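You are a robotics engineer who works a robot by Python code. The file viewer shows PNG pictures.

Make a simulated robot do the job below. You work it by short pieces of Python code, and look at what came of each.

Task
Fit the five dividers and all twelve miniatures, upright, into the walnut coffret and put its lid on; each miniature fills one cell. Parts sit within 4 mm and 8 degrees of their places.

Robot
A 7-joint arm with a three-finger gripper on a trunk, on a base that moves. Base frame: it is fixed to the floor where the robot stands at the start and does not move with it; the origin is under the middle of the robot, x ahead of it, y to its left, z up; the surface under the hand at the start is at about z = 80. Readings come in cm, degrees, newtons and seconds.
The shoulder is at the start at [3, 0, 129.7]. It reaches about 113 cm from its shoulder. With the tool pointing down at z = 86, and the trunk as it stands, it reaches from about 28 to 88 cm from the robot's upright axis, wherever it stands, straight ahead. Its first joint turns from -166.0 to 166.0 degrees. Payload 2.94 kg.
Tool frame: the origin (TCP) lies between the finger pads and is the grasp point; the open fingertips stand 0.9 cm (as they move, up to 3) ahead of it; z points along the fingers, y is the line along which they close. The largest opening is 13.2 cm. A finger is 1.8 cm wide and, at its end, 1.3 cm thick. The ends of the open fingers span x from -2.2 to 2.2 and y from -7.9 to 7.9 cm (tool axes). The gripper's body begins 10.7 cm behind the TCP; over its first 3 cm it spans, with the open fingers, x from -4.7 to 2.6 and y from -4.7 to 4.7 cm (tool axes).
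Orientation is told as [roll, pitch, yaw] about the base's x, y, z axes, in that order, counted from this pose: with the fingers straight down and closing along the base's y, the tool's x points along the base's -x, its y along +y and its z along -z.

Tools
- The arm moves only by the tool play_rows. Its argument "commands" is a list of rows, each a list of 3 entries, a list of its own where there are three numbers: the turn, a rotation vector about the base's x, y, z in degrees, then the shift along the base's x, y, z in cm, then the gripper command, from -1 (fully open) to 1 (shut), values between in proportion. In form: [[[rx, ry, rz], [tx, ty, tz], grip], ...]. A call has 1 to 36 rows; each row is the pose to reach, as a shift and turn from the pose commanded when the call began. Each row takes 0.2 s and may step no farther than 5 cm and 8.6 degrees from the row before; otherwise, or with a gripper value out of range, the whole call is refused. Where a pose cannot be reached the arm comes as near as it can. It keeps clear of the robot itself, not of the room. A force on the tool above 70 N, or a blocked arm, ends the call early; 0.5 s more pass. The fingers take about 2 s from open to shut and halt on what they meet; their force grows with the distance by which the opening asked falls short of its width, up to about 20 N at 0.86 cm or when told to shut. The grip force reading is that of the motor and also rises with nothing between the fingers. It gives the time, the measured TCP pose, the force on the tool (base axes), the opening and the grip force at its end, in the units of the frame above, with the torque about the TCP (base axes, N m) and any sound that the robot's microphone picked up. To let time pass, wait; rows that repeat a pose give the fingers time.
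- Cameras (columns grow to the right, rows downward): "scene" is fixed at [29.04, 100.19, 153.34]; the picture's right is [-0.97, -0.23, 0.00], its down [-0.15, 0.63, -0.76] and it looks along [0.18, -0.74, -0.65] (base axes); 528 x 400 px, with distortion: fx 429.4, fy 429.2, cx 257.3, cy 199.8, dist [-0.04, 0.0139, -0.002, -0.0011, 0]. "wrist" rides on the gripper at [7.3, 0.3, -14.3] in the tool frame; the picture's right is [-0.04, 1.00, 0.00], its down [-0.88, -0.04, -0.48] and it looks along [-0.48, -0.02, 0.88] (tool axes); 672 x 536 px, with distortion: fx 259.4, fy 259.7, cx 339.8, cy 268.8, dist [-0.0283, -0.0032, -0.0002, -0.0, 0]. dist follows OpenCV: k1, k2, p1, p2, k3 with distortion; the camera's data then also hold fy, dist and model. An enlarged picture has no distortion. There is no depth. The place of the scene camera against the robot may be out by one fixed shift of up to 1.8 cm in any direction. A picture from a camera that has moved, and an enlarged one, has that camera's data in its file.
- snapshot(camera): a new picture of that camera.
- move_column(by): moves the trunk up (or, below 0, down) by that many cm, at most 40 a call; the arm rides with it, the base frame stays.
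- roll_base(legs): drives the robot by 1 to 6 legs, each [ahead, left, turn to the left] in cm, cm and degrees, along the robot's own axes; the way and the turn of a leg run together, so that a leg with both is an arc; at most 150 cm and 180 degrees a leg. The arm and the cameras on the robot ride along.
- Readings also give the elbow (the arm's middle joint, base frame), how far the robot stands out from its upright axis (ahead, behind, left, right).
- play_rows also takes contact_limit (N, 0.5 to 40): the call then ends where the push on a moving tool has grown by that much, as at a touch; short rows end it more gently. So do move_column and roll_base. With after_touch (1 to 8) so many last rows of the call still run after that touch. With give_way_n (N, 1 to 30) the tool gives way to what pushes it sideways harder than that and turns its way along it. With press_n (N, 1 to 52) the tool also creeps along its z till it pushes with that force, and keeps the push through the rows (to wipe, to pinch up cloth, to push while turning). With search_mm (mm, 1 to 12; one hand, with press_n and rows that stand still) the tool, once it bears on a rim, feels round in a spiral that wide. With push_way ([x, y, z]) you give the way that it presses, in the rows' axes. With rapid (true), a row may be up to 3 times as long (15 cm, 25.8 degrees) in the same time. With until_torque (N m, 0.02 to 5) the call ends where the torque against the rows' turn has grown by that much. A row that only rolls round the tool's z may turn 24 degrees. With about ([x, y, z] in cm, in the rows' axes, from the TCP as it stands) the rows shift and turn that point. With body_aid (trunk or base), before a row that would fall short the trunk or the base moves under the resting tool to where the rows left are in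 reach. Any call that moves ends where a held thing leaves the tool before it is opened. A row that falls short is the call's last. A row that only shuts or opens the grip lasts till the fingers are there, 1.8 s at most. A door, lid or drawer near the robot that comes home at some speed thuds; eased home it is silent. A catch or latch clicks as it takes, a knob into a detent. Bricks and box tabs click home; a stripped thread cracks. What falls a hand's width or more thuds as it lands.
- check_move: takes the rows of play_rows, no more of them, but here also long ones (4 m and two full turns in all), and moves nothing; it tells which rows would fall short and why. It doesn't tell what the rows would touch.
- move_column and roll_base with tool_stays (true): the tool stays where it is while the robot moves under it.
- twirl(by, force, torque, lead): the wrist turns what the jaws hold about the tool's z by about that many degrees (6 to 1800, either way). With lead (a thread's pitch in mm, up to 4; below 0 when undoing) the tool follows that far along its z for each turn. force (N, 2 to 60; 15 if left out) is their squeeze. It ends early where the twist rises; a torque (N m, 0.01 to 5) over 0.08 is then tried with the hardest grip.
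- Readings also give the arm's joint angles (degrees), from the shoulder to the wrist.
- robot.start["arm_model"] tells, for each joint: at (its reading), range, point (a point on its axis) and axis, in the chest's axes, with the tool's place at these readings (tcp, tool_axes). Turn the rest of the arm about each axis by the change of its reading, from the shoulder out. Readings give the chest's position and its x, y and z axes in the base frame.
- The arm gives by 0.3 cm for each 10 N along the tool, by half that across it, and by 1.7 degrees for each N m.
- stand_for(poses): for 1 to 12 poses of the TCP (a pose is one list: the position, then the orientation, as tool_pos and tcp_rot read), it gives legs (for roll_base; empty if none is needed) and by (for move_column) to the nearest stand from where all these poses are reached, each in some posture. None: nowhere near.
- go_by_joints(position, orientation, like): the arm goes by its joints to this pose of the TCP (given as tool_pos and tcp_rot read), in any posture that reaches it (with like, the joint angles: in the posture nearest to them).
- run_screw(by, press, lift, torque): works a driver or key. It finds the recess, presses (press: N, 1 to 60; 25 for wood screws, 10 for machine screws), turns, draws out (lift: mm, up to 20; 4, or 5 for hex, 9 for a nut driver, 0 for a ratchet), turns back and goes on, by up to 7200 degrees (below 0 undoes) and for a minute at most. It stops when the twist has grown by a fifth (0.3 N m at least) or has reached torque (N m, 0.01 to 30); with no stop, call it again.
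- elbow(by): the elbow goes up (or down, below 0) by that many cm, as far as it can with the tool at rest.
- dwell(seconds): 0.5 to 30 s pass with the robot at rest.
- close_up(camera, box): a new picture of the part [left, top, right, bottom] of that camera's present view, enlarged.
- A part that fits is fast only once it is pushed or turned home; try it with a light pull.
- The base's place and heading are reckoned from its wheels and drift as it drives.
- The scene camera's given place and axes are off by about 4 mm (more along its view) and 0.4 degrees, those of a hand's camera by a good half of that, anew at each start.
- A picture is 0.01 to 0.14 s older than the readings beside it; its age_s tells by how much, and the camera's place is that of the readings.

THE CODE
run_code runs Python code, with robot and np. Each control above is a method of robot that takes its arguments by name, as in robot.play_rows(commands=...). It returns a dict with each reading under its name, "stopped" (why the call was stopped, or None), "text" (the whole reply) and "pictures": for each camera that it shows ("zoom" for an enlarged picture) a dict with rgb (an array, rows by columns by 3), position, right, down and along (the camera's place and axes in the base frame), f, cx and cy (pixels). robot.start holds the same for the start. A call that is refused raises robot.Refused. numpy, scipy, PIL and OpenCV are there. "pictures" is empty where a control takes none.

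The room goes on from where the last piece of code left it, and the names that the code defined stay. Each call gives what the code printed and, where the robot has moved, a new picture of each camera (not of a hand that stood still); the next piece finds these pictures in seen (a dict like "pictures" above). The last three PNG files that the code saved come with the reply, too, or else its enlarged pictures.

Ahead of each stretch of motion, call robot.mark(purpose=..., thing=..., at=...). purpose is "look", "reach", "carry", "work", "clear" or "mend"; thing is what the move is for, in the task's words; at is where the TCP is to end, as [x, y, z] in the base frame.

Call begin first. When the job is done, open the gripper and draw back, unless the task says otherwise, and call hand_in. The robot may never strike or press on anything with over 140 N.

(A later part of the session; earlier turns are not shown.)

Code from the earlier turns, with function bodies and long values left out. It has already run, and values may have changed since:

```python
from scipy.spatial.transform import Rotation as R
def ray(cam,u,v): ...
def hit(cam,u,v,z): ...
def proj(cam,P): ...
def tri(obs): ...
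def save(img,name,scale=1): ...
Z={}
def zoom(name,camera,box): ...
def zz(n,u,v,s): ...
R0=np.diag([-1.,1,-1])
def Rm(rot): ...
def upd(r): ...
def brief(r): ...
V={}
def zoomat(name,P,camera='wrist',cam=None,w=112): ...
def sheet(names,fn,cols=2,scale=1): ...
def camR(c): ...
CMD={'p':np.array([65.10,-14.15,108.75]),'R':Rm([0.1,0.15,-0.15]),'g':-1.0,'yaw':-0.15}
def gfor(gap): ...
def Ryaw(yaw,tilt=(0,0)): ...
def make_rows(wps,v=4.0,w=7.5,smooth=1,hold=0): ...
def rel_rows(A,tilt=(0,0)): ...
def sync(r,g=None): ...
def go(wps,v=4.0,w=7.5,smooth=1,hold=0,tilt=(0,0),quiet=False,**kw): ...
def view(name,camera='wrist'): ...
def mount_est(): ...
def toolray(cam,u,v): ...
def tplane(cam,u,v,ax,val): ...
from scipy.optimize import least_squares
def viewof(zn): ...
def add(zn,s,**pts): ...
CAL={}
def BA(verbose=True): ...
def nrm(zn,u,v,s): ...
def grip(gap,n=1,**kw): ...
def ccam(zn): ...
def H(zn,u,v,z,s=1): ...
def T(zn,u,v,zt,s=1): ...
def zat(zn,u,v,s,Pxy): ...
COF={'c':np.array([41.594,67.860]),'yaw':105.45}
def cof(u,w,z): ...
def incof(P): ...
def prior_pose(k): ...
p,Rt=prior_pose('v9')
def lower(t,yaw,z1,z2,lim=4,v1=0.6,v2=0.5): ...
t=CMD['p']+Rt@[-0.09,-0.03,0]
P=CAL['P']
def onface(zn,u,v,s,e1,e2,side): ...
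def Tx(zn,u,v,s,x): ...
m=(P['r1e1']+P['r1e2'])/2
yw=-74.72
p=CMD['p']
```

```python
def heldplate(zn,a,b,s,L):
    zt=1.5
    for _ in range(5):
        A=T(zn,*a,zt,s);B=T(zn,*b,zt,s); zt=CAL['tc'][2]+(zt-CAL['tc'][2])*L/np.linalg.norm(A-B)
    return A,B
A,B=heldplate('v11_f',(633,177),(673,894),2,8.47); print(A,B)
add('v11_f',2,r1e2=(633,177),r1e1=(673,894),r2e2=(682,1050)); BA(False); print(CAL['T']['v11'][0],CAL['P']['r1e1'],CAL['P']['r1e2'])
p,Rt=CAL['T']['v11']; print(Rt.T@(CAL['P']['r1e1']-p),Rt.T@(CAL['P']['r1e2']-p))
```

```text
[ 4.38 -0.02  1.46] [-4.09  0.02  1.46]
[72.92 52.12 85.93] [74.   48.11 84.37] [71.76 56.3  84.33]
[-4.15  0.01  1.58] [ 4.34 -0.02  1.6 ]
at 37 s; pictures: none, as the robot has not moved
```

```python
r=grip(0,2)
t=cof(4.62,0.12,89.8)
robot.mark(purpose='carry',thing='first short divider',at=[t[0],t[1],86.3])
p=CMD['p']
r=go([([p[0],p[1],88],None,None,1.5),([p[0]-1.5,p[1]+0.5,92.5],-70,None,3),([t[0]+2,t[1]-1,92.5],12,None),(t,15.38,None,1.8)],hold=1)
view('v12'); zoomat('v12_a',(340,225),cam=V['v12'],w=200); zoomat('v12_w',(400,230),cam=V['v12'],w=400); zoomat('s12',cof(4.6,0,85),camera='scene',w=90)
save(Z['v12_a']['rgb'],'m1.png',2); save(Z['v12_w']['rgb'],'m2.png',2); save(Z['s12']['rgb'],'m3.png',2)
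```

```text
{'stopped': None, 'time_s': 38.1, 'tool_pos': [73.05, 52.01, 85.94], 'tcp_rot': [-0.5, -0.2, -74.8], 'ft_force': [-0.3, -0.3, 0.3], 'torque': [0.02, 0.03, 0.01], 'finger_gap': 0.4, 'grasp_force': 18.5, 'joint angles': [-41.4, 60.0, 21.3, 54.5, 0.0, 44.2, 116.1]}
   ['mean force: [-0.14, 0.03, 0.06]', "joints allow a turn about the tool's z of: [50.0, -280.0]"]
cmd [40.47 72.31 89.8 ] 15.38
{'stopped': None, 'time_s': 41.9, 'tool_pos': [40.46, 72.12, 89.59], 'tcp_rot': [-0.1, -0.2, 15.2], 'ft_force': [0.2, 0.0, 0.1], 'torque': [-0.04, -0.03, 0.01], 'finger_gap': 0.4, 'grasp_force': 18.1, 'joint angles': [-71.5, 53.3, 23.3, 59.8, -0.4, 43.2, 56.5]}
   ["joints allow a turn about the tool's z of: [110.0, -220.0]"]
at 42 s; pictures: scene, wrist, m1.png, m2.png, m3.png
```

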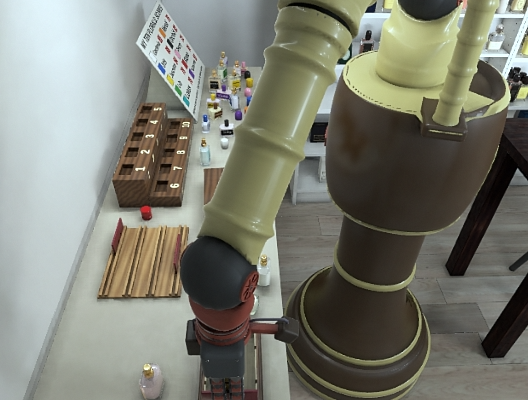

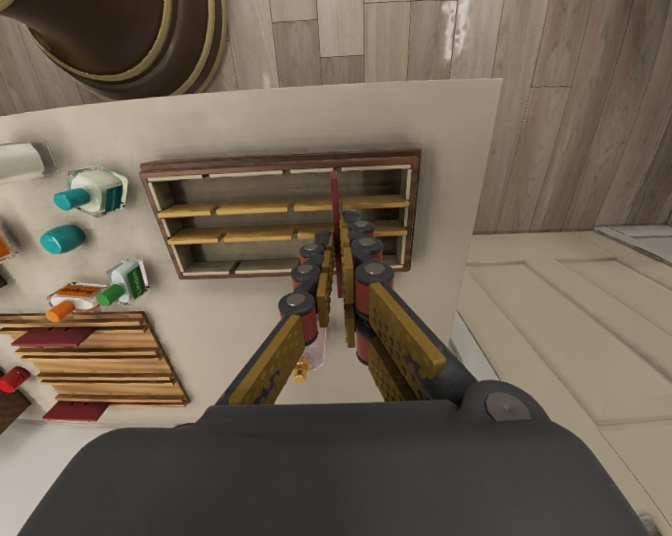

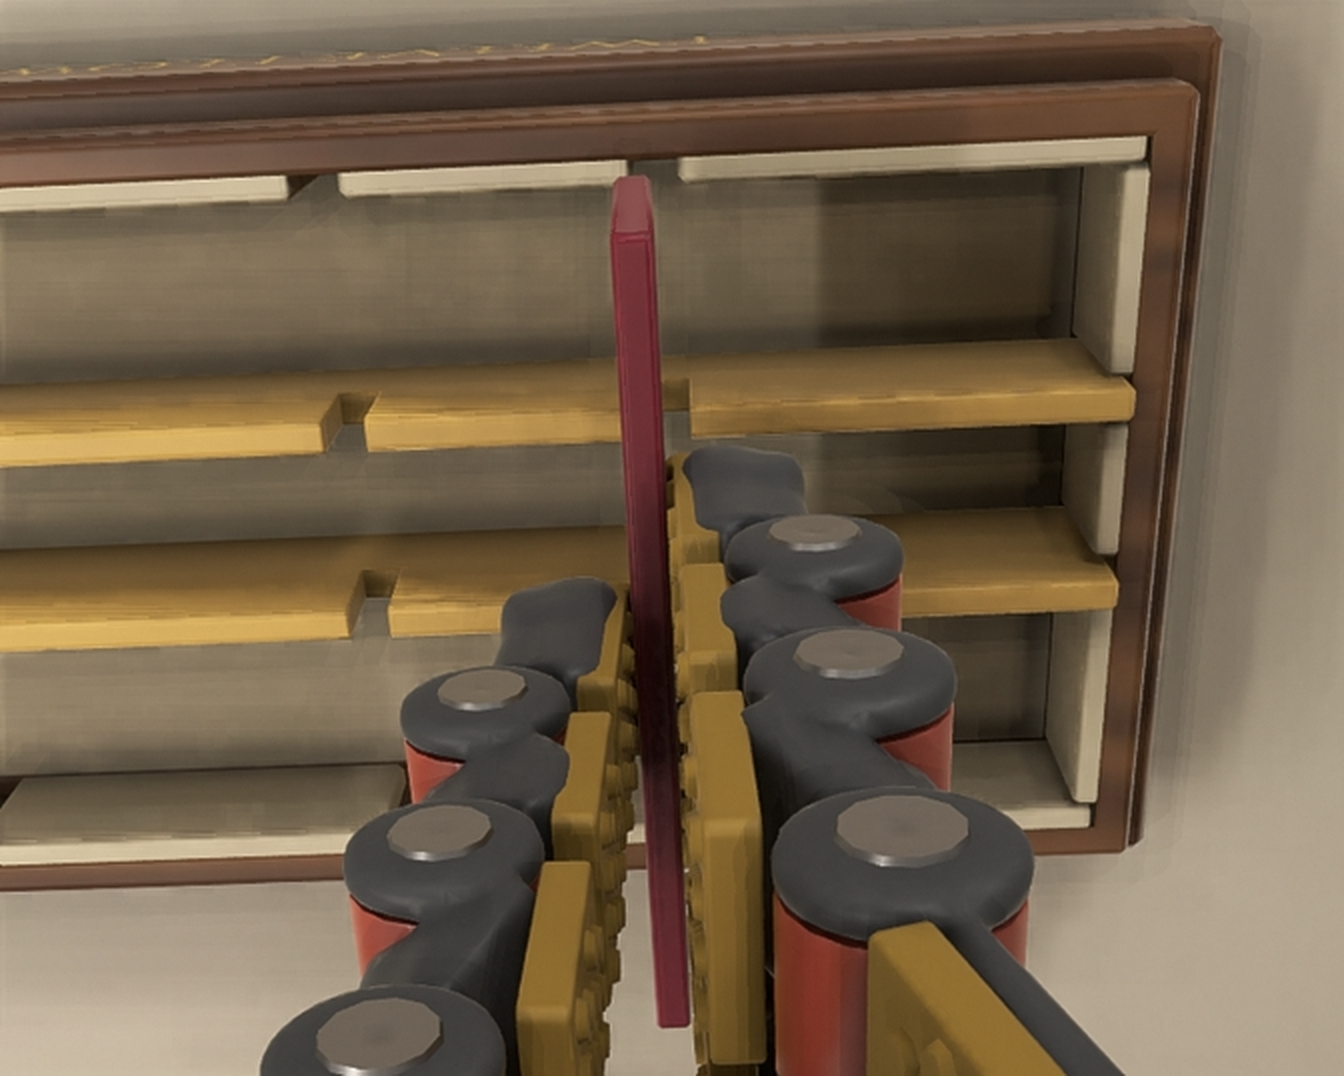

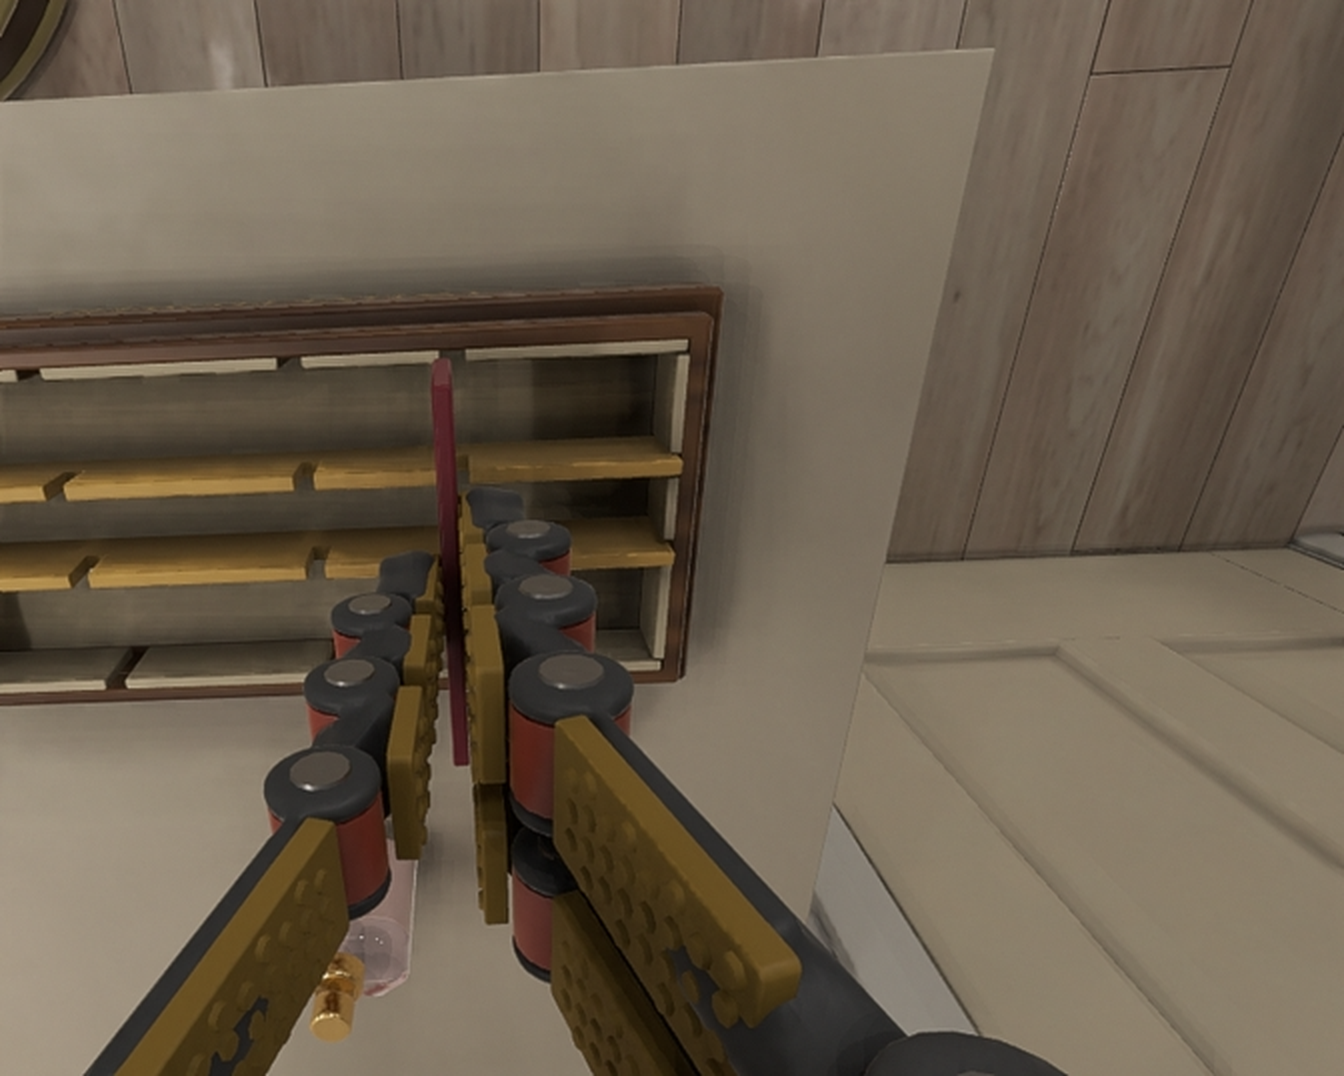

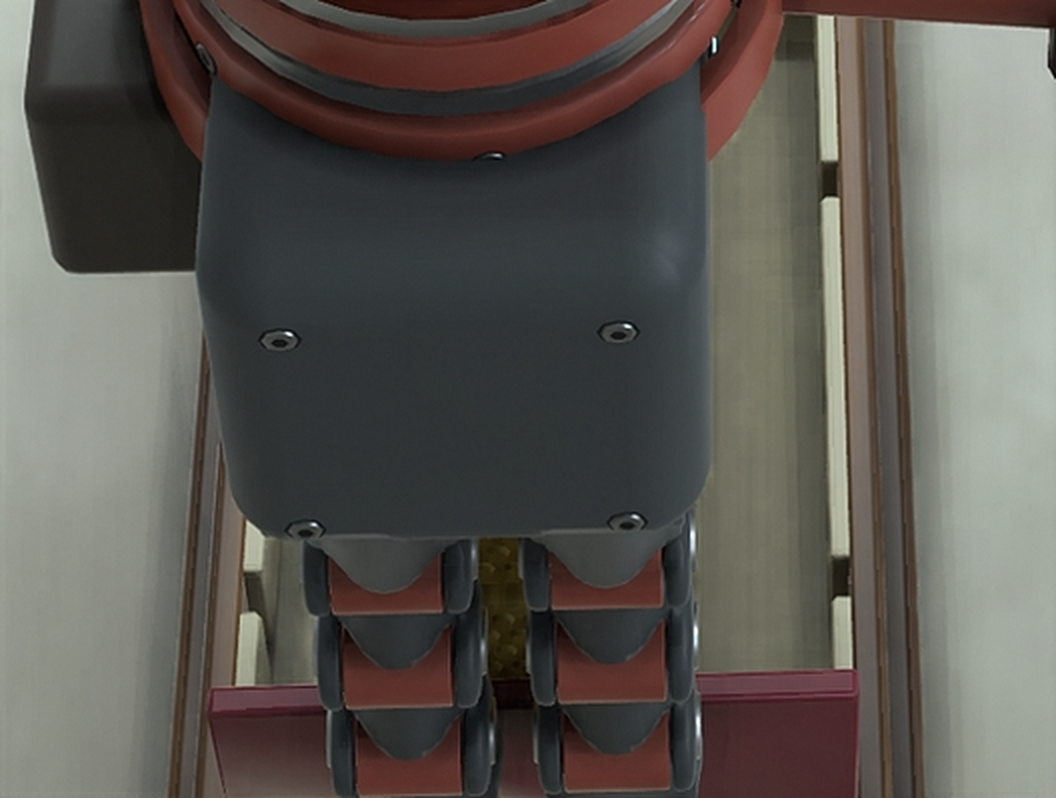

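```python
ZL=83.42
CM=dict(inA=(-10.22,-4.38),inB=(-10.22,4.38),inC=(10.22,-4.38),inD=(10.22,4.38),lipA=(-10.65,-4.82),lipB=(-10.65,4.82),lipC=(10.65,-4.82),lipD=(10.65,4.82))
for i,(a,b) in enumerate([(-5.78,-5.18),(0.47,1.07),(4.32,4.92)]):
    for sd,w in (('L',4.38),('R',-4.38)): CM[f'sg{sd}{i+1}a']=(a,w); CM[f'sg{sd}{i+1}b']=(b,w)
def locate(vw,pts,verbose=True):
    """pts: list of (zoom,u,v,s,world point). Returns TCP pose that best fits"""
    p0,Rt0=prior_pose(vw); uv=np.array([nrm(*q[:4]) for q in pts]); W=np.array([q[4] for q in pts])
    def f(x):
        p=p0+x[:3]; Rt=R.from_rotvec(np.radians(x[3:])).as_matrix()@Rt0
        X=(W-(p+Rt@CAL['tc']))@(Rt@CAL['Rc']); e=(X[:,:2]/X[:,2:]-uv)*X[:,2:]/0.03
        return np.r_[e.ravel(),x[:3]/[0.2,0.2,0.08],x[3:]/[0.08,0.08,0.2]]
    s=least_squares(f,np.zeros(6),loss='soft_l1'); x=s.x
    p=p0+x[:3]; Rt=R.from_rotvec(np.radians(x[3:])).as_matrix()@Rt0
    if verbose: print('locate',x,'res',(s.fun[:-6]*0.03).round(2).tolist(),'\n p',p,'cof',incof(p),'rot',R.from_matrix(Rt@R0.T).as_euler('xyz',degrees=True),'cmd',CMD['p'])
    CAL['T'][vw]=(p,Rt); CAL['C'][vw]=(p+Rt@CAL['tc'],Rt@CAL['Rc'])
    return p,Rt
def cp(zn,s,**k): return [(zn,u,v,s,cof(*CM[n],ZL)) for n,(u,v) in k.items()]
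p,Rt=locate('v12',cp('v12_a',2,inC=(1152,132),inD=(1093,827),sgR3a=(628,161),sgR3b=(678,158),sgR2a=(288,177),sgR2b=(339,174),lipD=(1127,851),lipC=(1198,86))+cp('v12_w',2,sgL1a=(106,689),sgL1b=(127,688),sgR1b=(41,369)))
A,B=heldplate('v12_a',(631,234),(675,1026),2,8.47); print(A,B); print(incof(p+Rt@A),incof(p+Rt@B)); C=Tx('v12_a',631,178,2,A[0]); print('bottom',C,incof(p+Rt@C), incof(p+Rt@T('v12_a',631,178,A[2]+3.6,2)))
for k,(u,v) in dict(g2s3b1=(691,408),g2s3b2=(691,436),g2s2a=(320,426),g2s2b=(366,422),g2s2b2=(367,451),g1s2a=(349,608),g1s2b=(389,606),g1s2b2=(391,636),g2e=(1134,402),g1e=(1117,592)).items(): print(k,incof(H('v12_a',u,v,83.78,2)))
```

```text
locate [-0.03  0.03  0.12 -0.    0.01  0.01] res [0.03, 0.04, 0.04, -0.02, -0.02, -0.02, 0.02, -0.01, -0.03, -0.02, -0.01, -0.01, -0.03, 0.02, -0.0, 0.05, 0.03, 0.0, 0.01, 0.01, -0.03, -0.0] 
 p [40.43 72.16 89.67] cof [ 4.49  0.05 89.67] rot [-0.17 -0.14 15.23] cmd [40.47 72.31 89.8 ]
[ 4.43 -0.    1.47] [-4.04  0.05  1.47]
[ 4.49 -4.38 88.19] [ 4.52  4.09 88.21]
bottom [ 4.43 -0.07  4.86] [ 4.41 -4.38 84.8 ] [ 4.4  -4.35 84.59]
g2s3b1 [ 4.94 -1.64 83.78]
g2s3b2 [ 4.93 -1.31 83.78]
g2s2a [ 0.53 -1.62 83.78]
g2s2b [ 1.09 -1.64 83.78]
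g2s2b2 [ 1.05 -1.29 83.78]
g1s2a [ 0.57  0.69 83.78]
g1s2b [ 1.08  0.68 83.78]
g1s2b2 [ 1.05  1.08 83.78]
g2e [10.15 -1.49 83.78]
g1e [10.14  0.88 83.78]
at 42 s; pictures: none, as the robot has not moved
```

```python
def dcof(du,dw,dz=0): return cof(du,dw,dz)-cof(0,0,0)
t=CMD['p']+dcof(0.18,0.17)
r=lower(t,15.55,89.0,86.1,lim=4,v1=0.5,v2=0.45)
view('v13'); zoomat('v13_a',(340,235),cam=V['v13'],w=220); zoomat('s13',cof(4.6,0,85),camera='scene',w=90)
save(Z['v13_a']['rgb'],'m1.png',2); save(Z['s13']['rgb'],'m3.png',1.5)
```

```text
cmd [40.56 72.57 88.36] 15.6
{'stopped': "stopped in row 6: the force on the tool changed by as much as was asked; the commanded pose now lies on the row's line, as far along as the tool got", 'time_s': 43.5, 'tool_pos': [40.56, 72.57, 88.36], 'tcp_rot': [-0.2, -0.1, 15.6], 'ft_force': [-1.3, -0.4, 1.0], 'torque': [-0.02, -0.01, -0.05], 'finger_gap': 0.4, 'grasp_force': 17.9, 'joint angles': [-71.5, 55.4, 22.9, 58.1, -0.3, 43.4, 56.0]}
   ["joints allow a turn about the tool's z of: [110.0, -220.0]", "stopped in row 6: the force on the tool changed by as much as was asked; the commanded pose now lies on the row's line, as far along as the tool got"]
at 43 s; pictures: scene, wrist, m1.png, m3.png
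```

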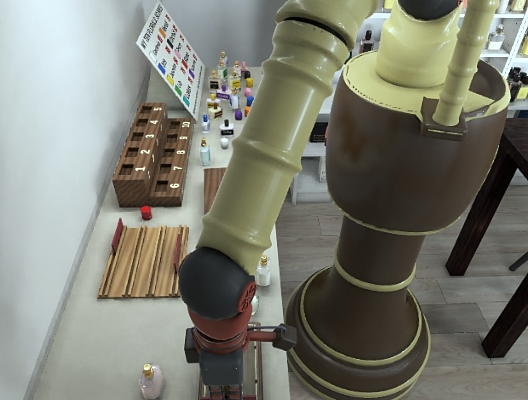

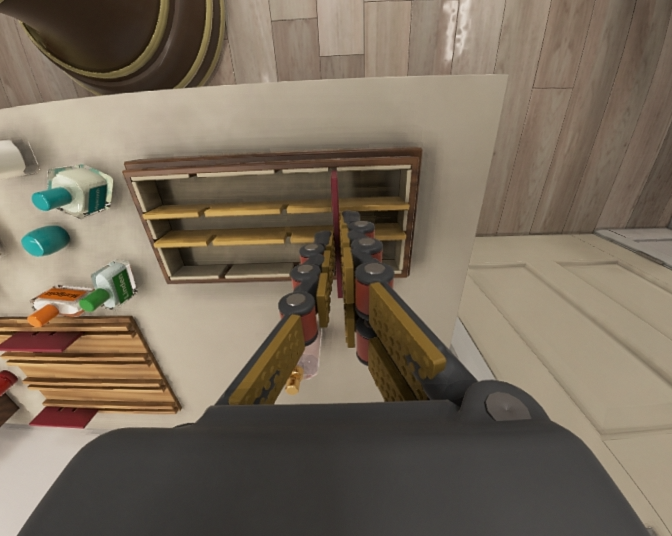

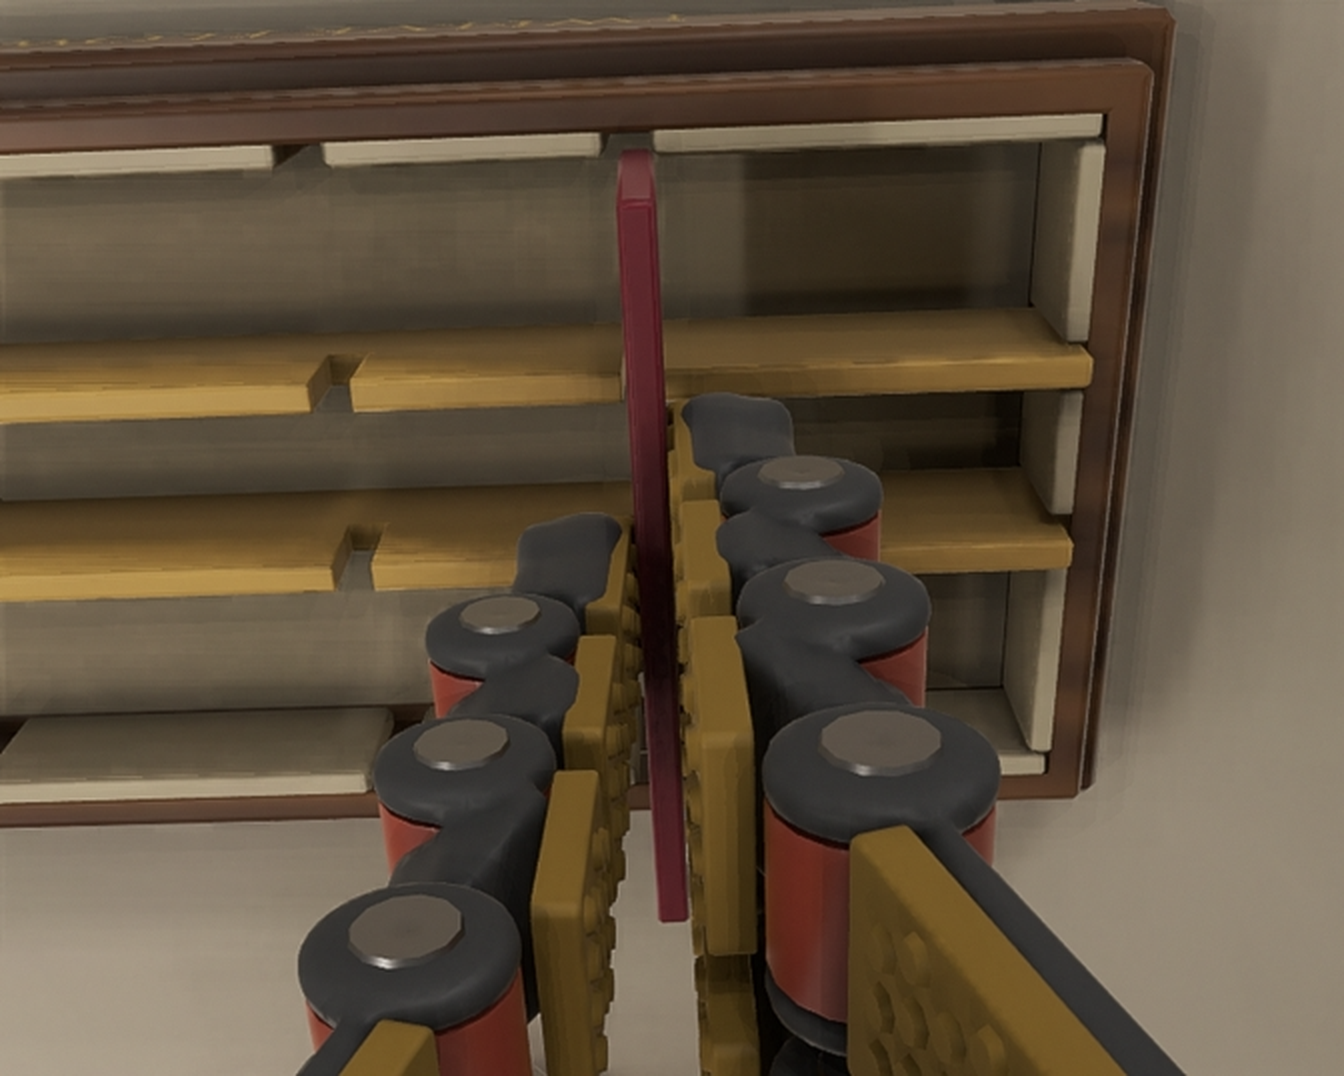

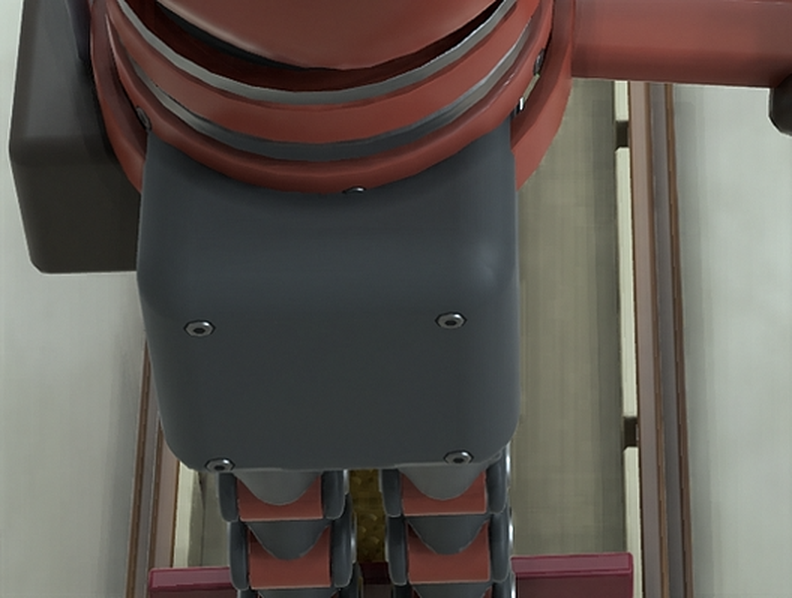

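```python
p,Rt=locate('v13',cp('v13_a',2,inC=(1109,110),inD=(1047,773),sgR3a=(602,134),sgR3b=(653,132),sgR2a=(273,146),sgR2b=(324,143),lipD=(1079,797),lipC=(1152,65),sgL3a=(366,794)))
A,B=heldplate('v13_a',(636,204),(674,920),2,8.47); print(A,B); print(incof(p+Rt@A),incof(p+Rt@B)); print('bottom',incof(p+Rt@T('v13_a',637,151,A[2]+3.6,2)))
for k,(u,v) in dict(g2s3a=(622,401),g2s2a=(308,412),g2s2b=(354,411),g1s2a=(333,589),g1s2b=(374,588),g2e=(1092,370),g1e=(1072,552)).items(): print(k,incof(H('v13_a',u,v,83.78,2)))
```

```text
locate [-0.01  0.04  0.04  0.01  0.02  0.05] res [0.02, 0.03, 0.05, -0.01, -0.02, -0.01, -0.02, -0.01, -0.03, -0.01, -0.03, 0.01, -0.01, 0.02, 0.01, 0.06, 3.86, -0.13] 
 p [40.53 72.54 88.41] cof [ 4.83  0.24 88.41] rot [-0.22 -0.02 15.61] cmd [40.58 72.53 88.36]
[4.4  0.01 1.53] [-4.07  0.04  1.53]
[ 4.81 -4.16 86.88] [ 4.88  4.31 86.89]
bottom [ 4.74 -4.15 83.28]
g2s3a [ 4.43 -1.31 83.78]
g2s2a [ 0.52 -1.31 83.78]
g2s2b [ 1.1  -1.3  83.78]
g1s2a [ 0.5   1.07 83.78]
g1s2b [ 1.04  1.07 83.78]
g2e [10.19 -1.49 83.78]
g1e [10.14  0.89 83.78]
at 43 s; pictures: none, as the robot has not moved
```

```python
t=CMD['p']+dcof(-0.18,-0.06)
r=go([([t[0],t[1],88.55],15.25,None,0.15)],hold=1,quiet=True)
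r=lower(t,15.25,88.0,86.0,lim=4,v1=0.3,v2=0.45)
view('v14'); zoomat('v14_a',(340,235),cam=V['v14'],w=240); zoomat('s14',cof(4.6,0,85),camera='scene',w=90)
save(Z['v14_a']['rgb'],'m1.png',2); save(Z['s14']['rgb'],'m3.png',1.5)
```

```text
cmd [40.63 72.29 88.34] 15.2
{'stopped': "stopped in row 3: the force on the tool changed by as much as was asked; the commanded pose now lies on the row's line, as far along as the tool got", 'time_s': 45.5, 'tool_pos': [40.63, 72.29, 88.34], 'tcp_rot': [-0.2, 0.1, 15.2], 'ft_force': [-1.7, -0.3, -0.6], 'torque': [-0.04, 0.05, -0.02], 'finger_gap': 0.4, 'grasp_force': 18.8, 'joint angles': [-71.4, 55.2, 23.0, 58.3, -0.1, 43.3, 56.2]}
   ["joints allow a turn about the tool's z of: [110.0, -220.0]", "stopped in row 3: the force on the tool changed by as much as was asked; the commanded pose now lies on the row's line, as far along as the tool got"]
at 45 s; pictures: scene, wrist, m1.png, m3.png
```

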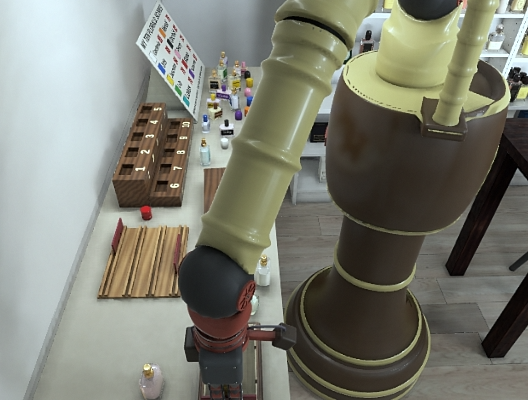

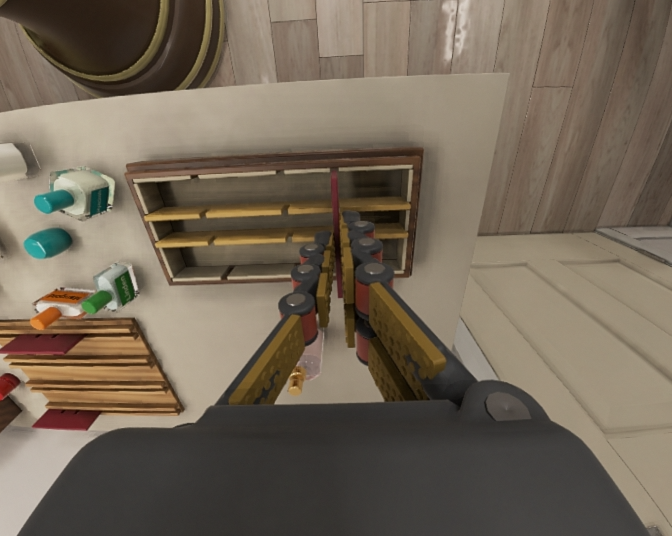

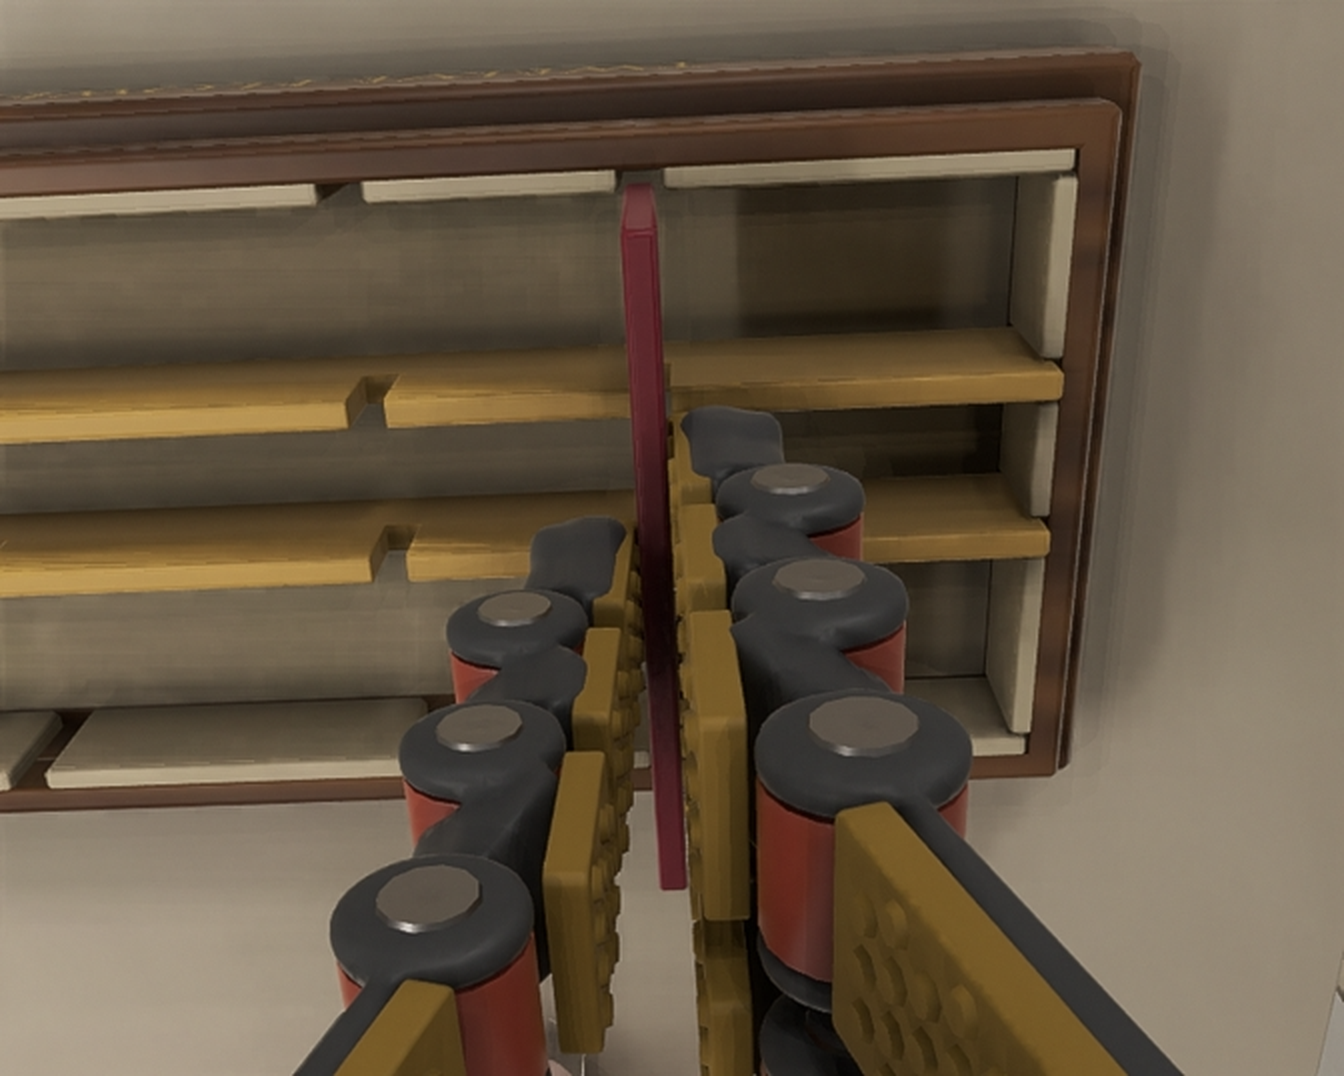

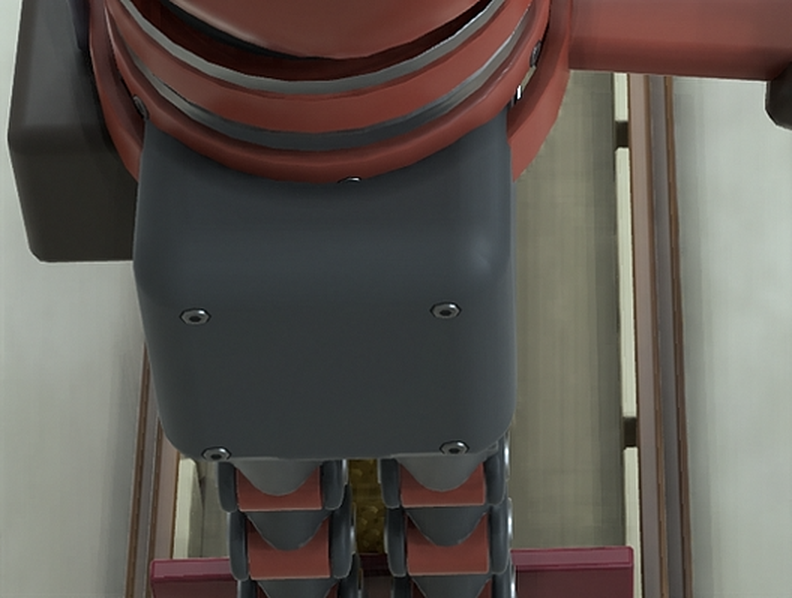

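```python
p,Rt=locate('v14',cp('v14_a',2,inC=(1081,147),inD=(1027,754),sgR3a=(615,170),sgR3b=(664,168),sgR2a=(316,183),sgR2b=(361,181),lipD=(1056,775),lipC=(1120,101),sgL2b=(47,787),sgL2a=(10,789)))
A,B=heldplate('v14_a',(639,233),(673,888),2,8.47); print(A,B); print(incof(p+Rt@A),incof(p+Rt@B)); print('bottom',incof(p+Rt@T('v14_a',639,185,A[2]+3.6,2)))
zoomat('v14_n',(335,178),cam=V['v14'],w=60); zoomat('v14_m',(338,280),cam=V['v14'],w=60); zoomat('s14b',(212,392),camera='scene',w=40)
sheet(['v14_n','v14_m','s14b'],'m1.png')
```

```text
locate [-0.03  0.15 -0.09  0.05  0.04  0.08] res [0.02, 0.0, 0.04, 0.02, -0.04, -0.01, -0.05, -0.01, -0.09, 0.0, -0.06, 0.0, -0.01, 0.06, 0.01, 0.08, 6.13, -0.16, 6.11, -0.17] 
 p [40.57 72.43 88.27] cof [ 4.71  0.25 88.27] rot [-0.17  0.1  15.22] cmd [40.57 72.34 88.34]
[4.4  0.01 1.53] [-4.07  0.03  1.53]
[ 4.73 -4.15 86.75] [ 4.72  4.32 86.73]
bottom [ 4.64 -4.14 83.15]
at 45 s; pictures: m1.png
```

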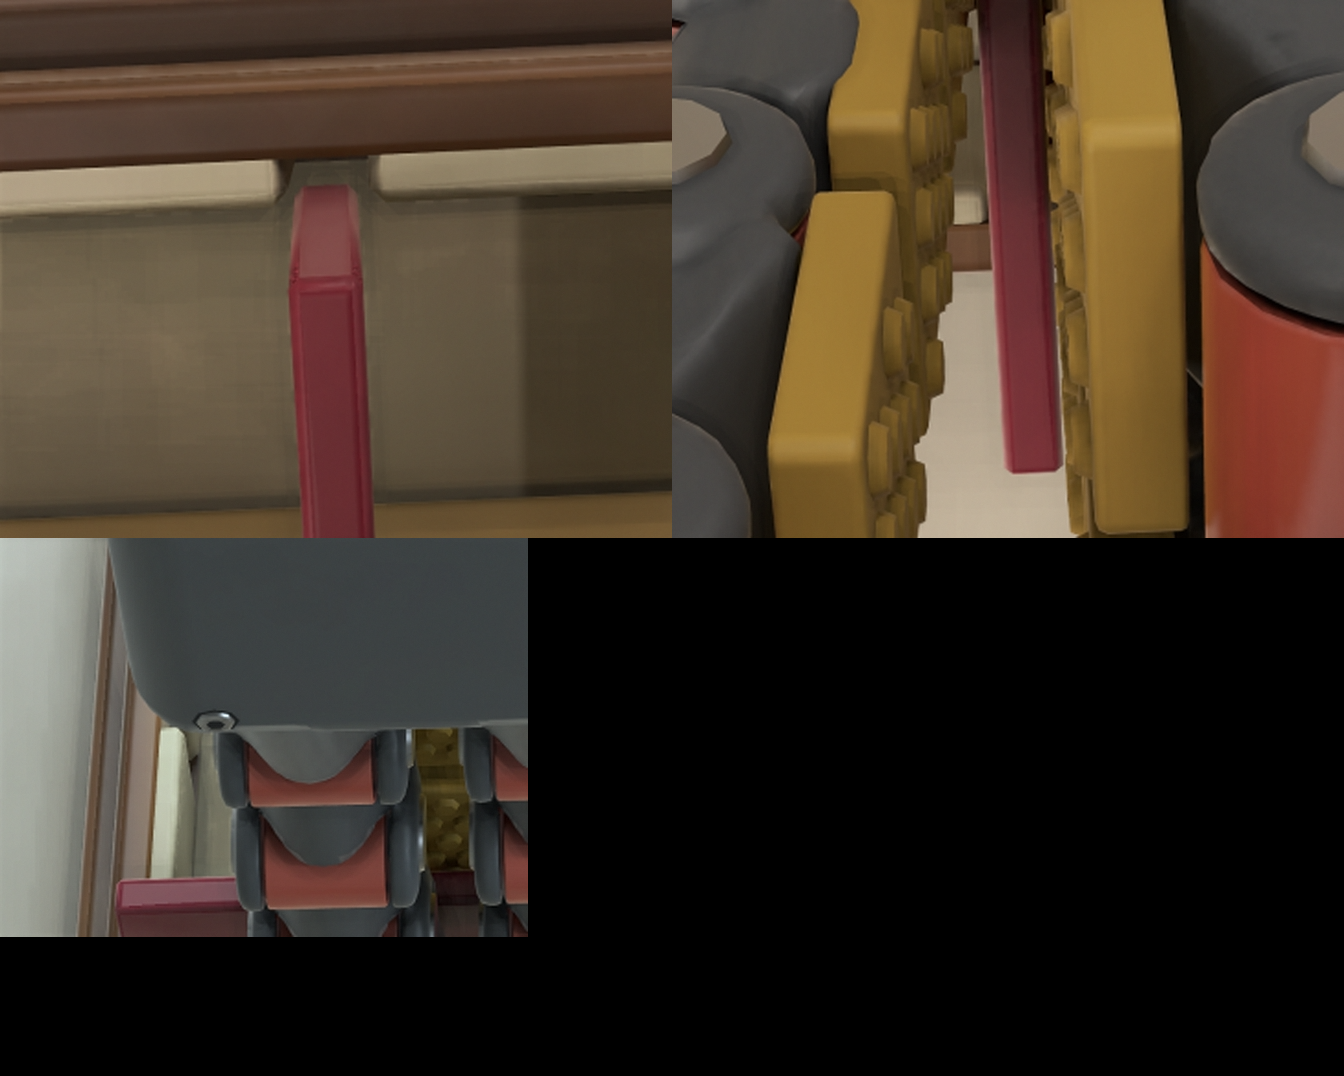

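```python
t=CMD['p']+dcof(0.0,-0.15)
r=go([([t[0],t[1],88.4],15.3,None,0.15)],hold=1,quiet=True)
r=lower(t,15.3,88.0,86.0,lim=5,v1=0.3,v2=0.45)
view('v15'); zoomat('v15_a',(340,235),cam=V['v15'],w=240); zoomat('s15',cof(4.6,0,85),camera='scene',w=90)
save(Z['v15_a']['rgb'],'m1.png',2)
```

```text
cmd [40.27 72.29 86.32] 15.2
{'stopped': "stopped in row 7: the force on the tool changed by as much as was asked; the commanded pose now lies on the row's line, as far along as the tool got", 'time_s': 48.4, 'tool_pos': [40.27, 72.29, 86.32], 'tcp_rot': [-0.2, 0.0, 15.2], 'ft_force': [-0.1, 0.3, 0.6], 'torque': [-0.03, 0.02, 0.02], 'finger_gap': 0.4, 'grasp_force': 18.4, 'joint angles': [-71.6, 57.1, 23.2, 57.3, -0.3, 42.1, 56.5]}
   ["joints allow a turn about the tool's z of: [110.0, -220.0]", "stopped in row 7: the force on the tool changed by as much as was asked; the commanded pose now lies on the row's line, as far along as the tool got"]
at 48 s; pictures: scene, wrist, m1.png
```

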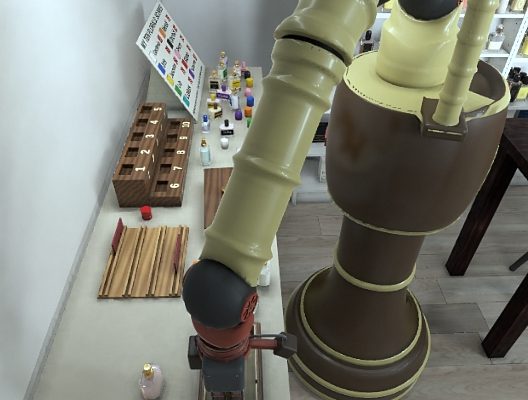

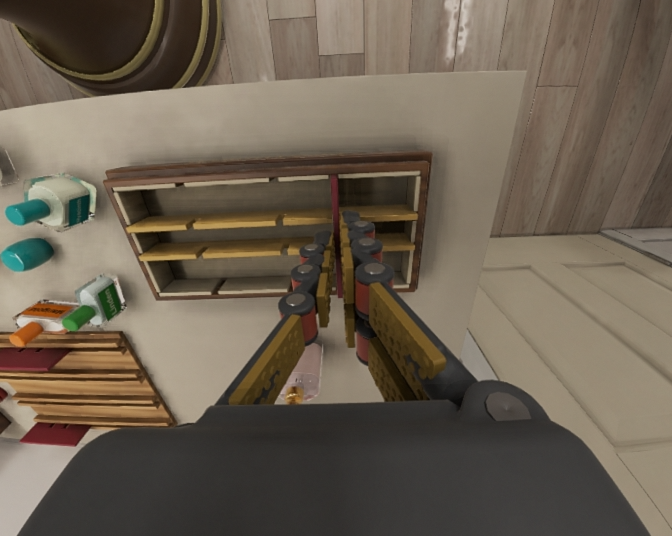

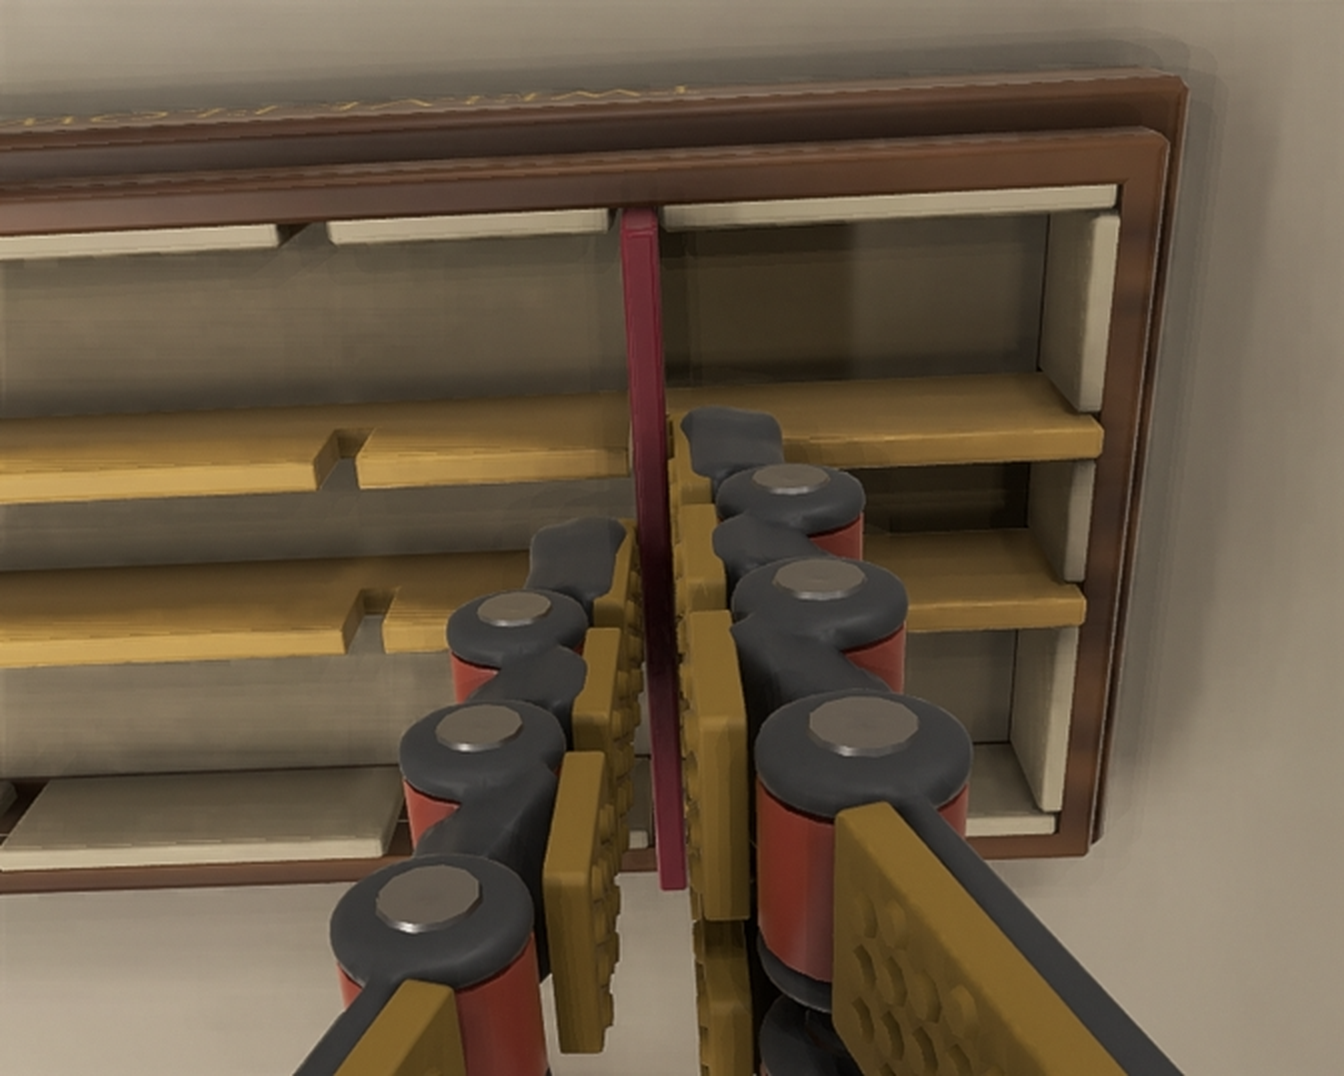

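```python
p,Rt=locate('v15',cp('v15_a',2,inC=(1123,182),inD=(1057,833),sgR3a=(608,209),sgR3b=(663,207),sgR2a=(277,224),sgR2b=(327,222),lipD=(1089,855),lipC=(1169,132),sgL2a=(380,856)))
A,B=heldplate('v15_a',(639,231),(673,888),2,8.47); print(incof(p+Rt@A),incof(p+Rt@B), incof(CMD['p']))
P=CAL['P']; m=(P['r2e1']+P['r2e2'])/2; yw=105.25; print(m)
robot.mark(purpose='clear',thing='first short divider',at=[40.4,72.3,90])
r=grip(1.2)
p=CMD['p']
robot.mark(purpose='reach',thing='second short divider',at=[m[0],m[1],85.9])
r=go([([p[0],p[1],88],None,1.2,1.5),([p[0]+2,p[1]-2,91.5],20,1.4,3),([m[0]-2,m[1]+2,91.5],yw-3,1.8),([m[0],m[1],88.5],yw,1.8,2.2),([m[0],m[1],85.88],yw,1.6,1.2)],hold=1)
r=grip(0,2)
view('v16'); zoomat('v16_f',(340,240),cam=V['v16'],w=220); zoomat('s16',[m[0],m[1],84],camera='scene',w=70); zoomat('s16c',(230,360),camera='scene',w=105)
save(Z['v16_f']['rgb'],'m1.png',2); sheet(['s16','s16c'],'m2.png',scale=1.3)
```

```text
locate [ 0.06  0.08  0.08  0.01  0.01 -0.07] res [0.03, 0.02, 0.04, -0.02, -0.0, -0.01, -0.03, -0.02, -0.02, -0.01, -0.0, -0.01, -0.02, 0.02, -0.01, 0.09, 0.04, 0.0] 
 p [40.41 72.36 86.33] cof [ 4.68  0.08 86.33] rot [-0.13 -0.01 15.16] cmd [40.43 72.3  86.32]
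[ 4.71 -4.35 84.84] [ 4.69  4.12 84.84] [ 4.62  0.08 86.32]
[75.81 41.61 84.38]
{'stopped': None, 'time_s': 49.1, 'tool_pos': [40.3, 72.2, 86.43], 'tcp_rot': [-0.2, 0.0, 15.2], 'ft_force': [-0.6, -0.6, 2.6], 'torque': [0.03, 0.04, 0.01], 'finger_gap': 1.14, 'grasp_force': 0.1, 'joint angles': [-71.6, 57.0, 23.2, 57.3, -0.2, 42.2, 56.4]}
   ['mean force: [-0.06, -0.3, 1.56]', "joints allow a turn about the tool's z of: [110.0, -220.0]"]
cmd [75.81 41.61 85.88] 105.25
{'stopped': None, 'time_s': 53.4, 'tool_pos': [75.76, 41.59, 85.86], 'tcp_rot': [-0.1, -0.1, 105.2], 'ft_force': [-0.6, 0.1, -0.7], 'torque': [0.02, 0.01, -0.02], 'finger_gap': 1.61, 'grasp_force': 0.1, 'joint angles': [-33.5, 53.0, 26.5, 62.0, -0.1, 38.0, -71.9]}
   ["joints allow a turn about the tool's z of: [240.0, -100.0]"]
{'stopped': None, 'time_s': 54.5, 'tool_pos': [75.83, 41.59, 85.88], 'tcp_rot': [-0.1, 0.0, 105.2], 'ft_force': [-0.1, -0.6, 1.0], 'torque': [0.0, -0.01, 0.02], 'finger_gap': 0.38, 'grasp_force': 18.7, 'joint angles': [-33.5, 53.0, 26.5, 62.0, -0.1, 38.0, -71.8]}
   ['mean force: [-0.28, -0.18, -0.21]', "joints allow a turn about the tool's z of: [240.0, -100.0]"]
at 55 s; pictures: scene, wrist, m1.png, m2.png
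```

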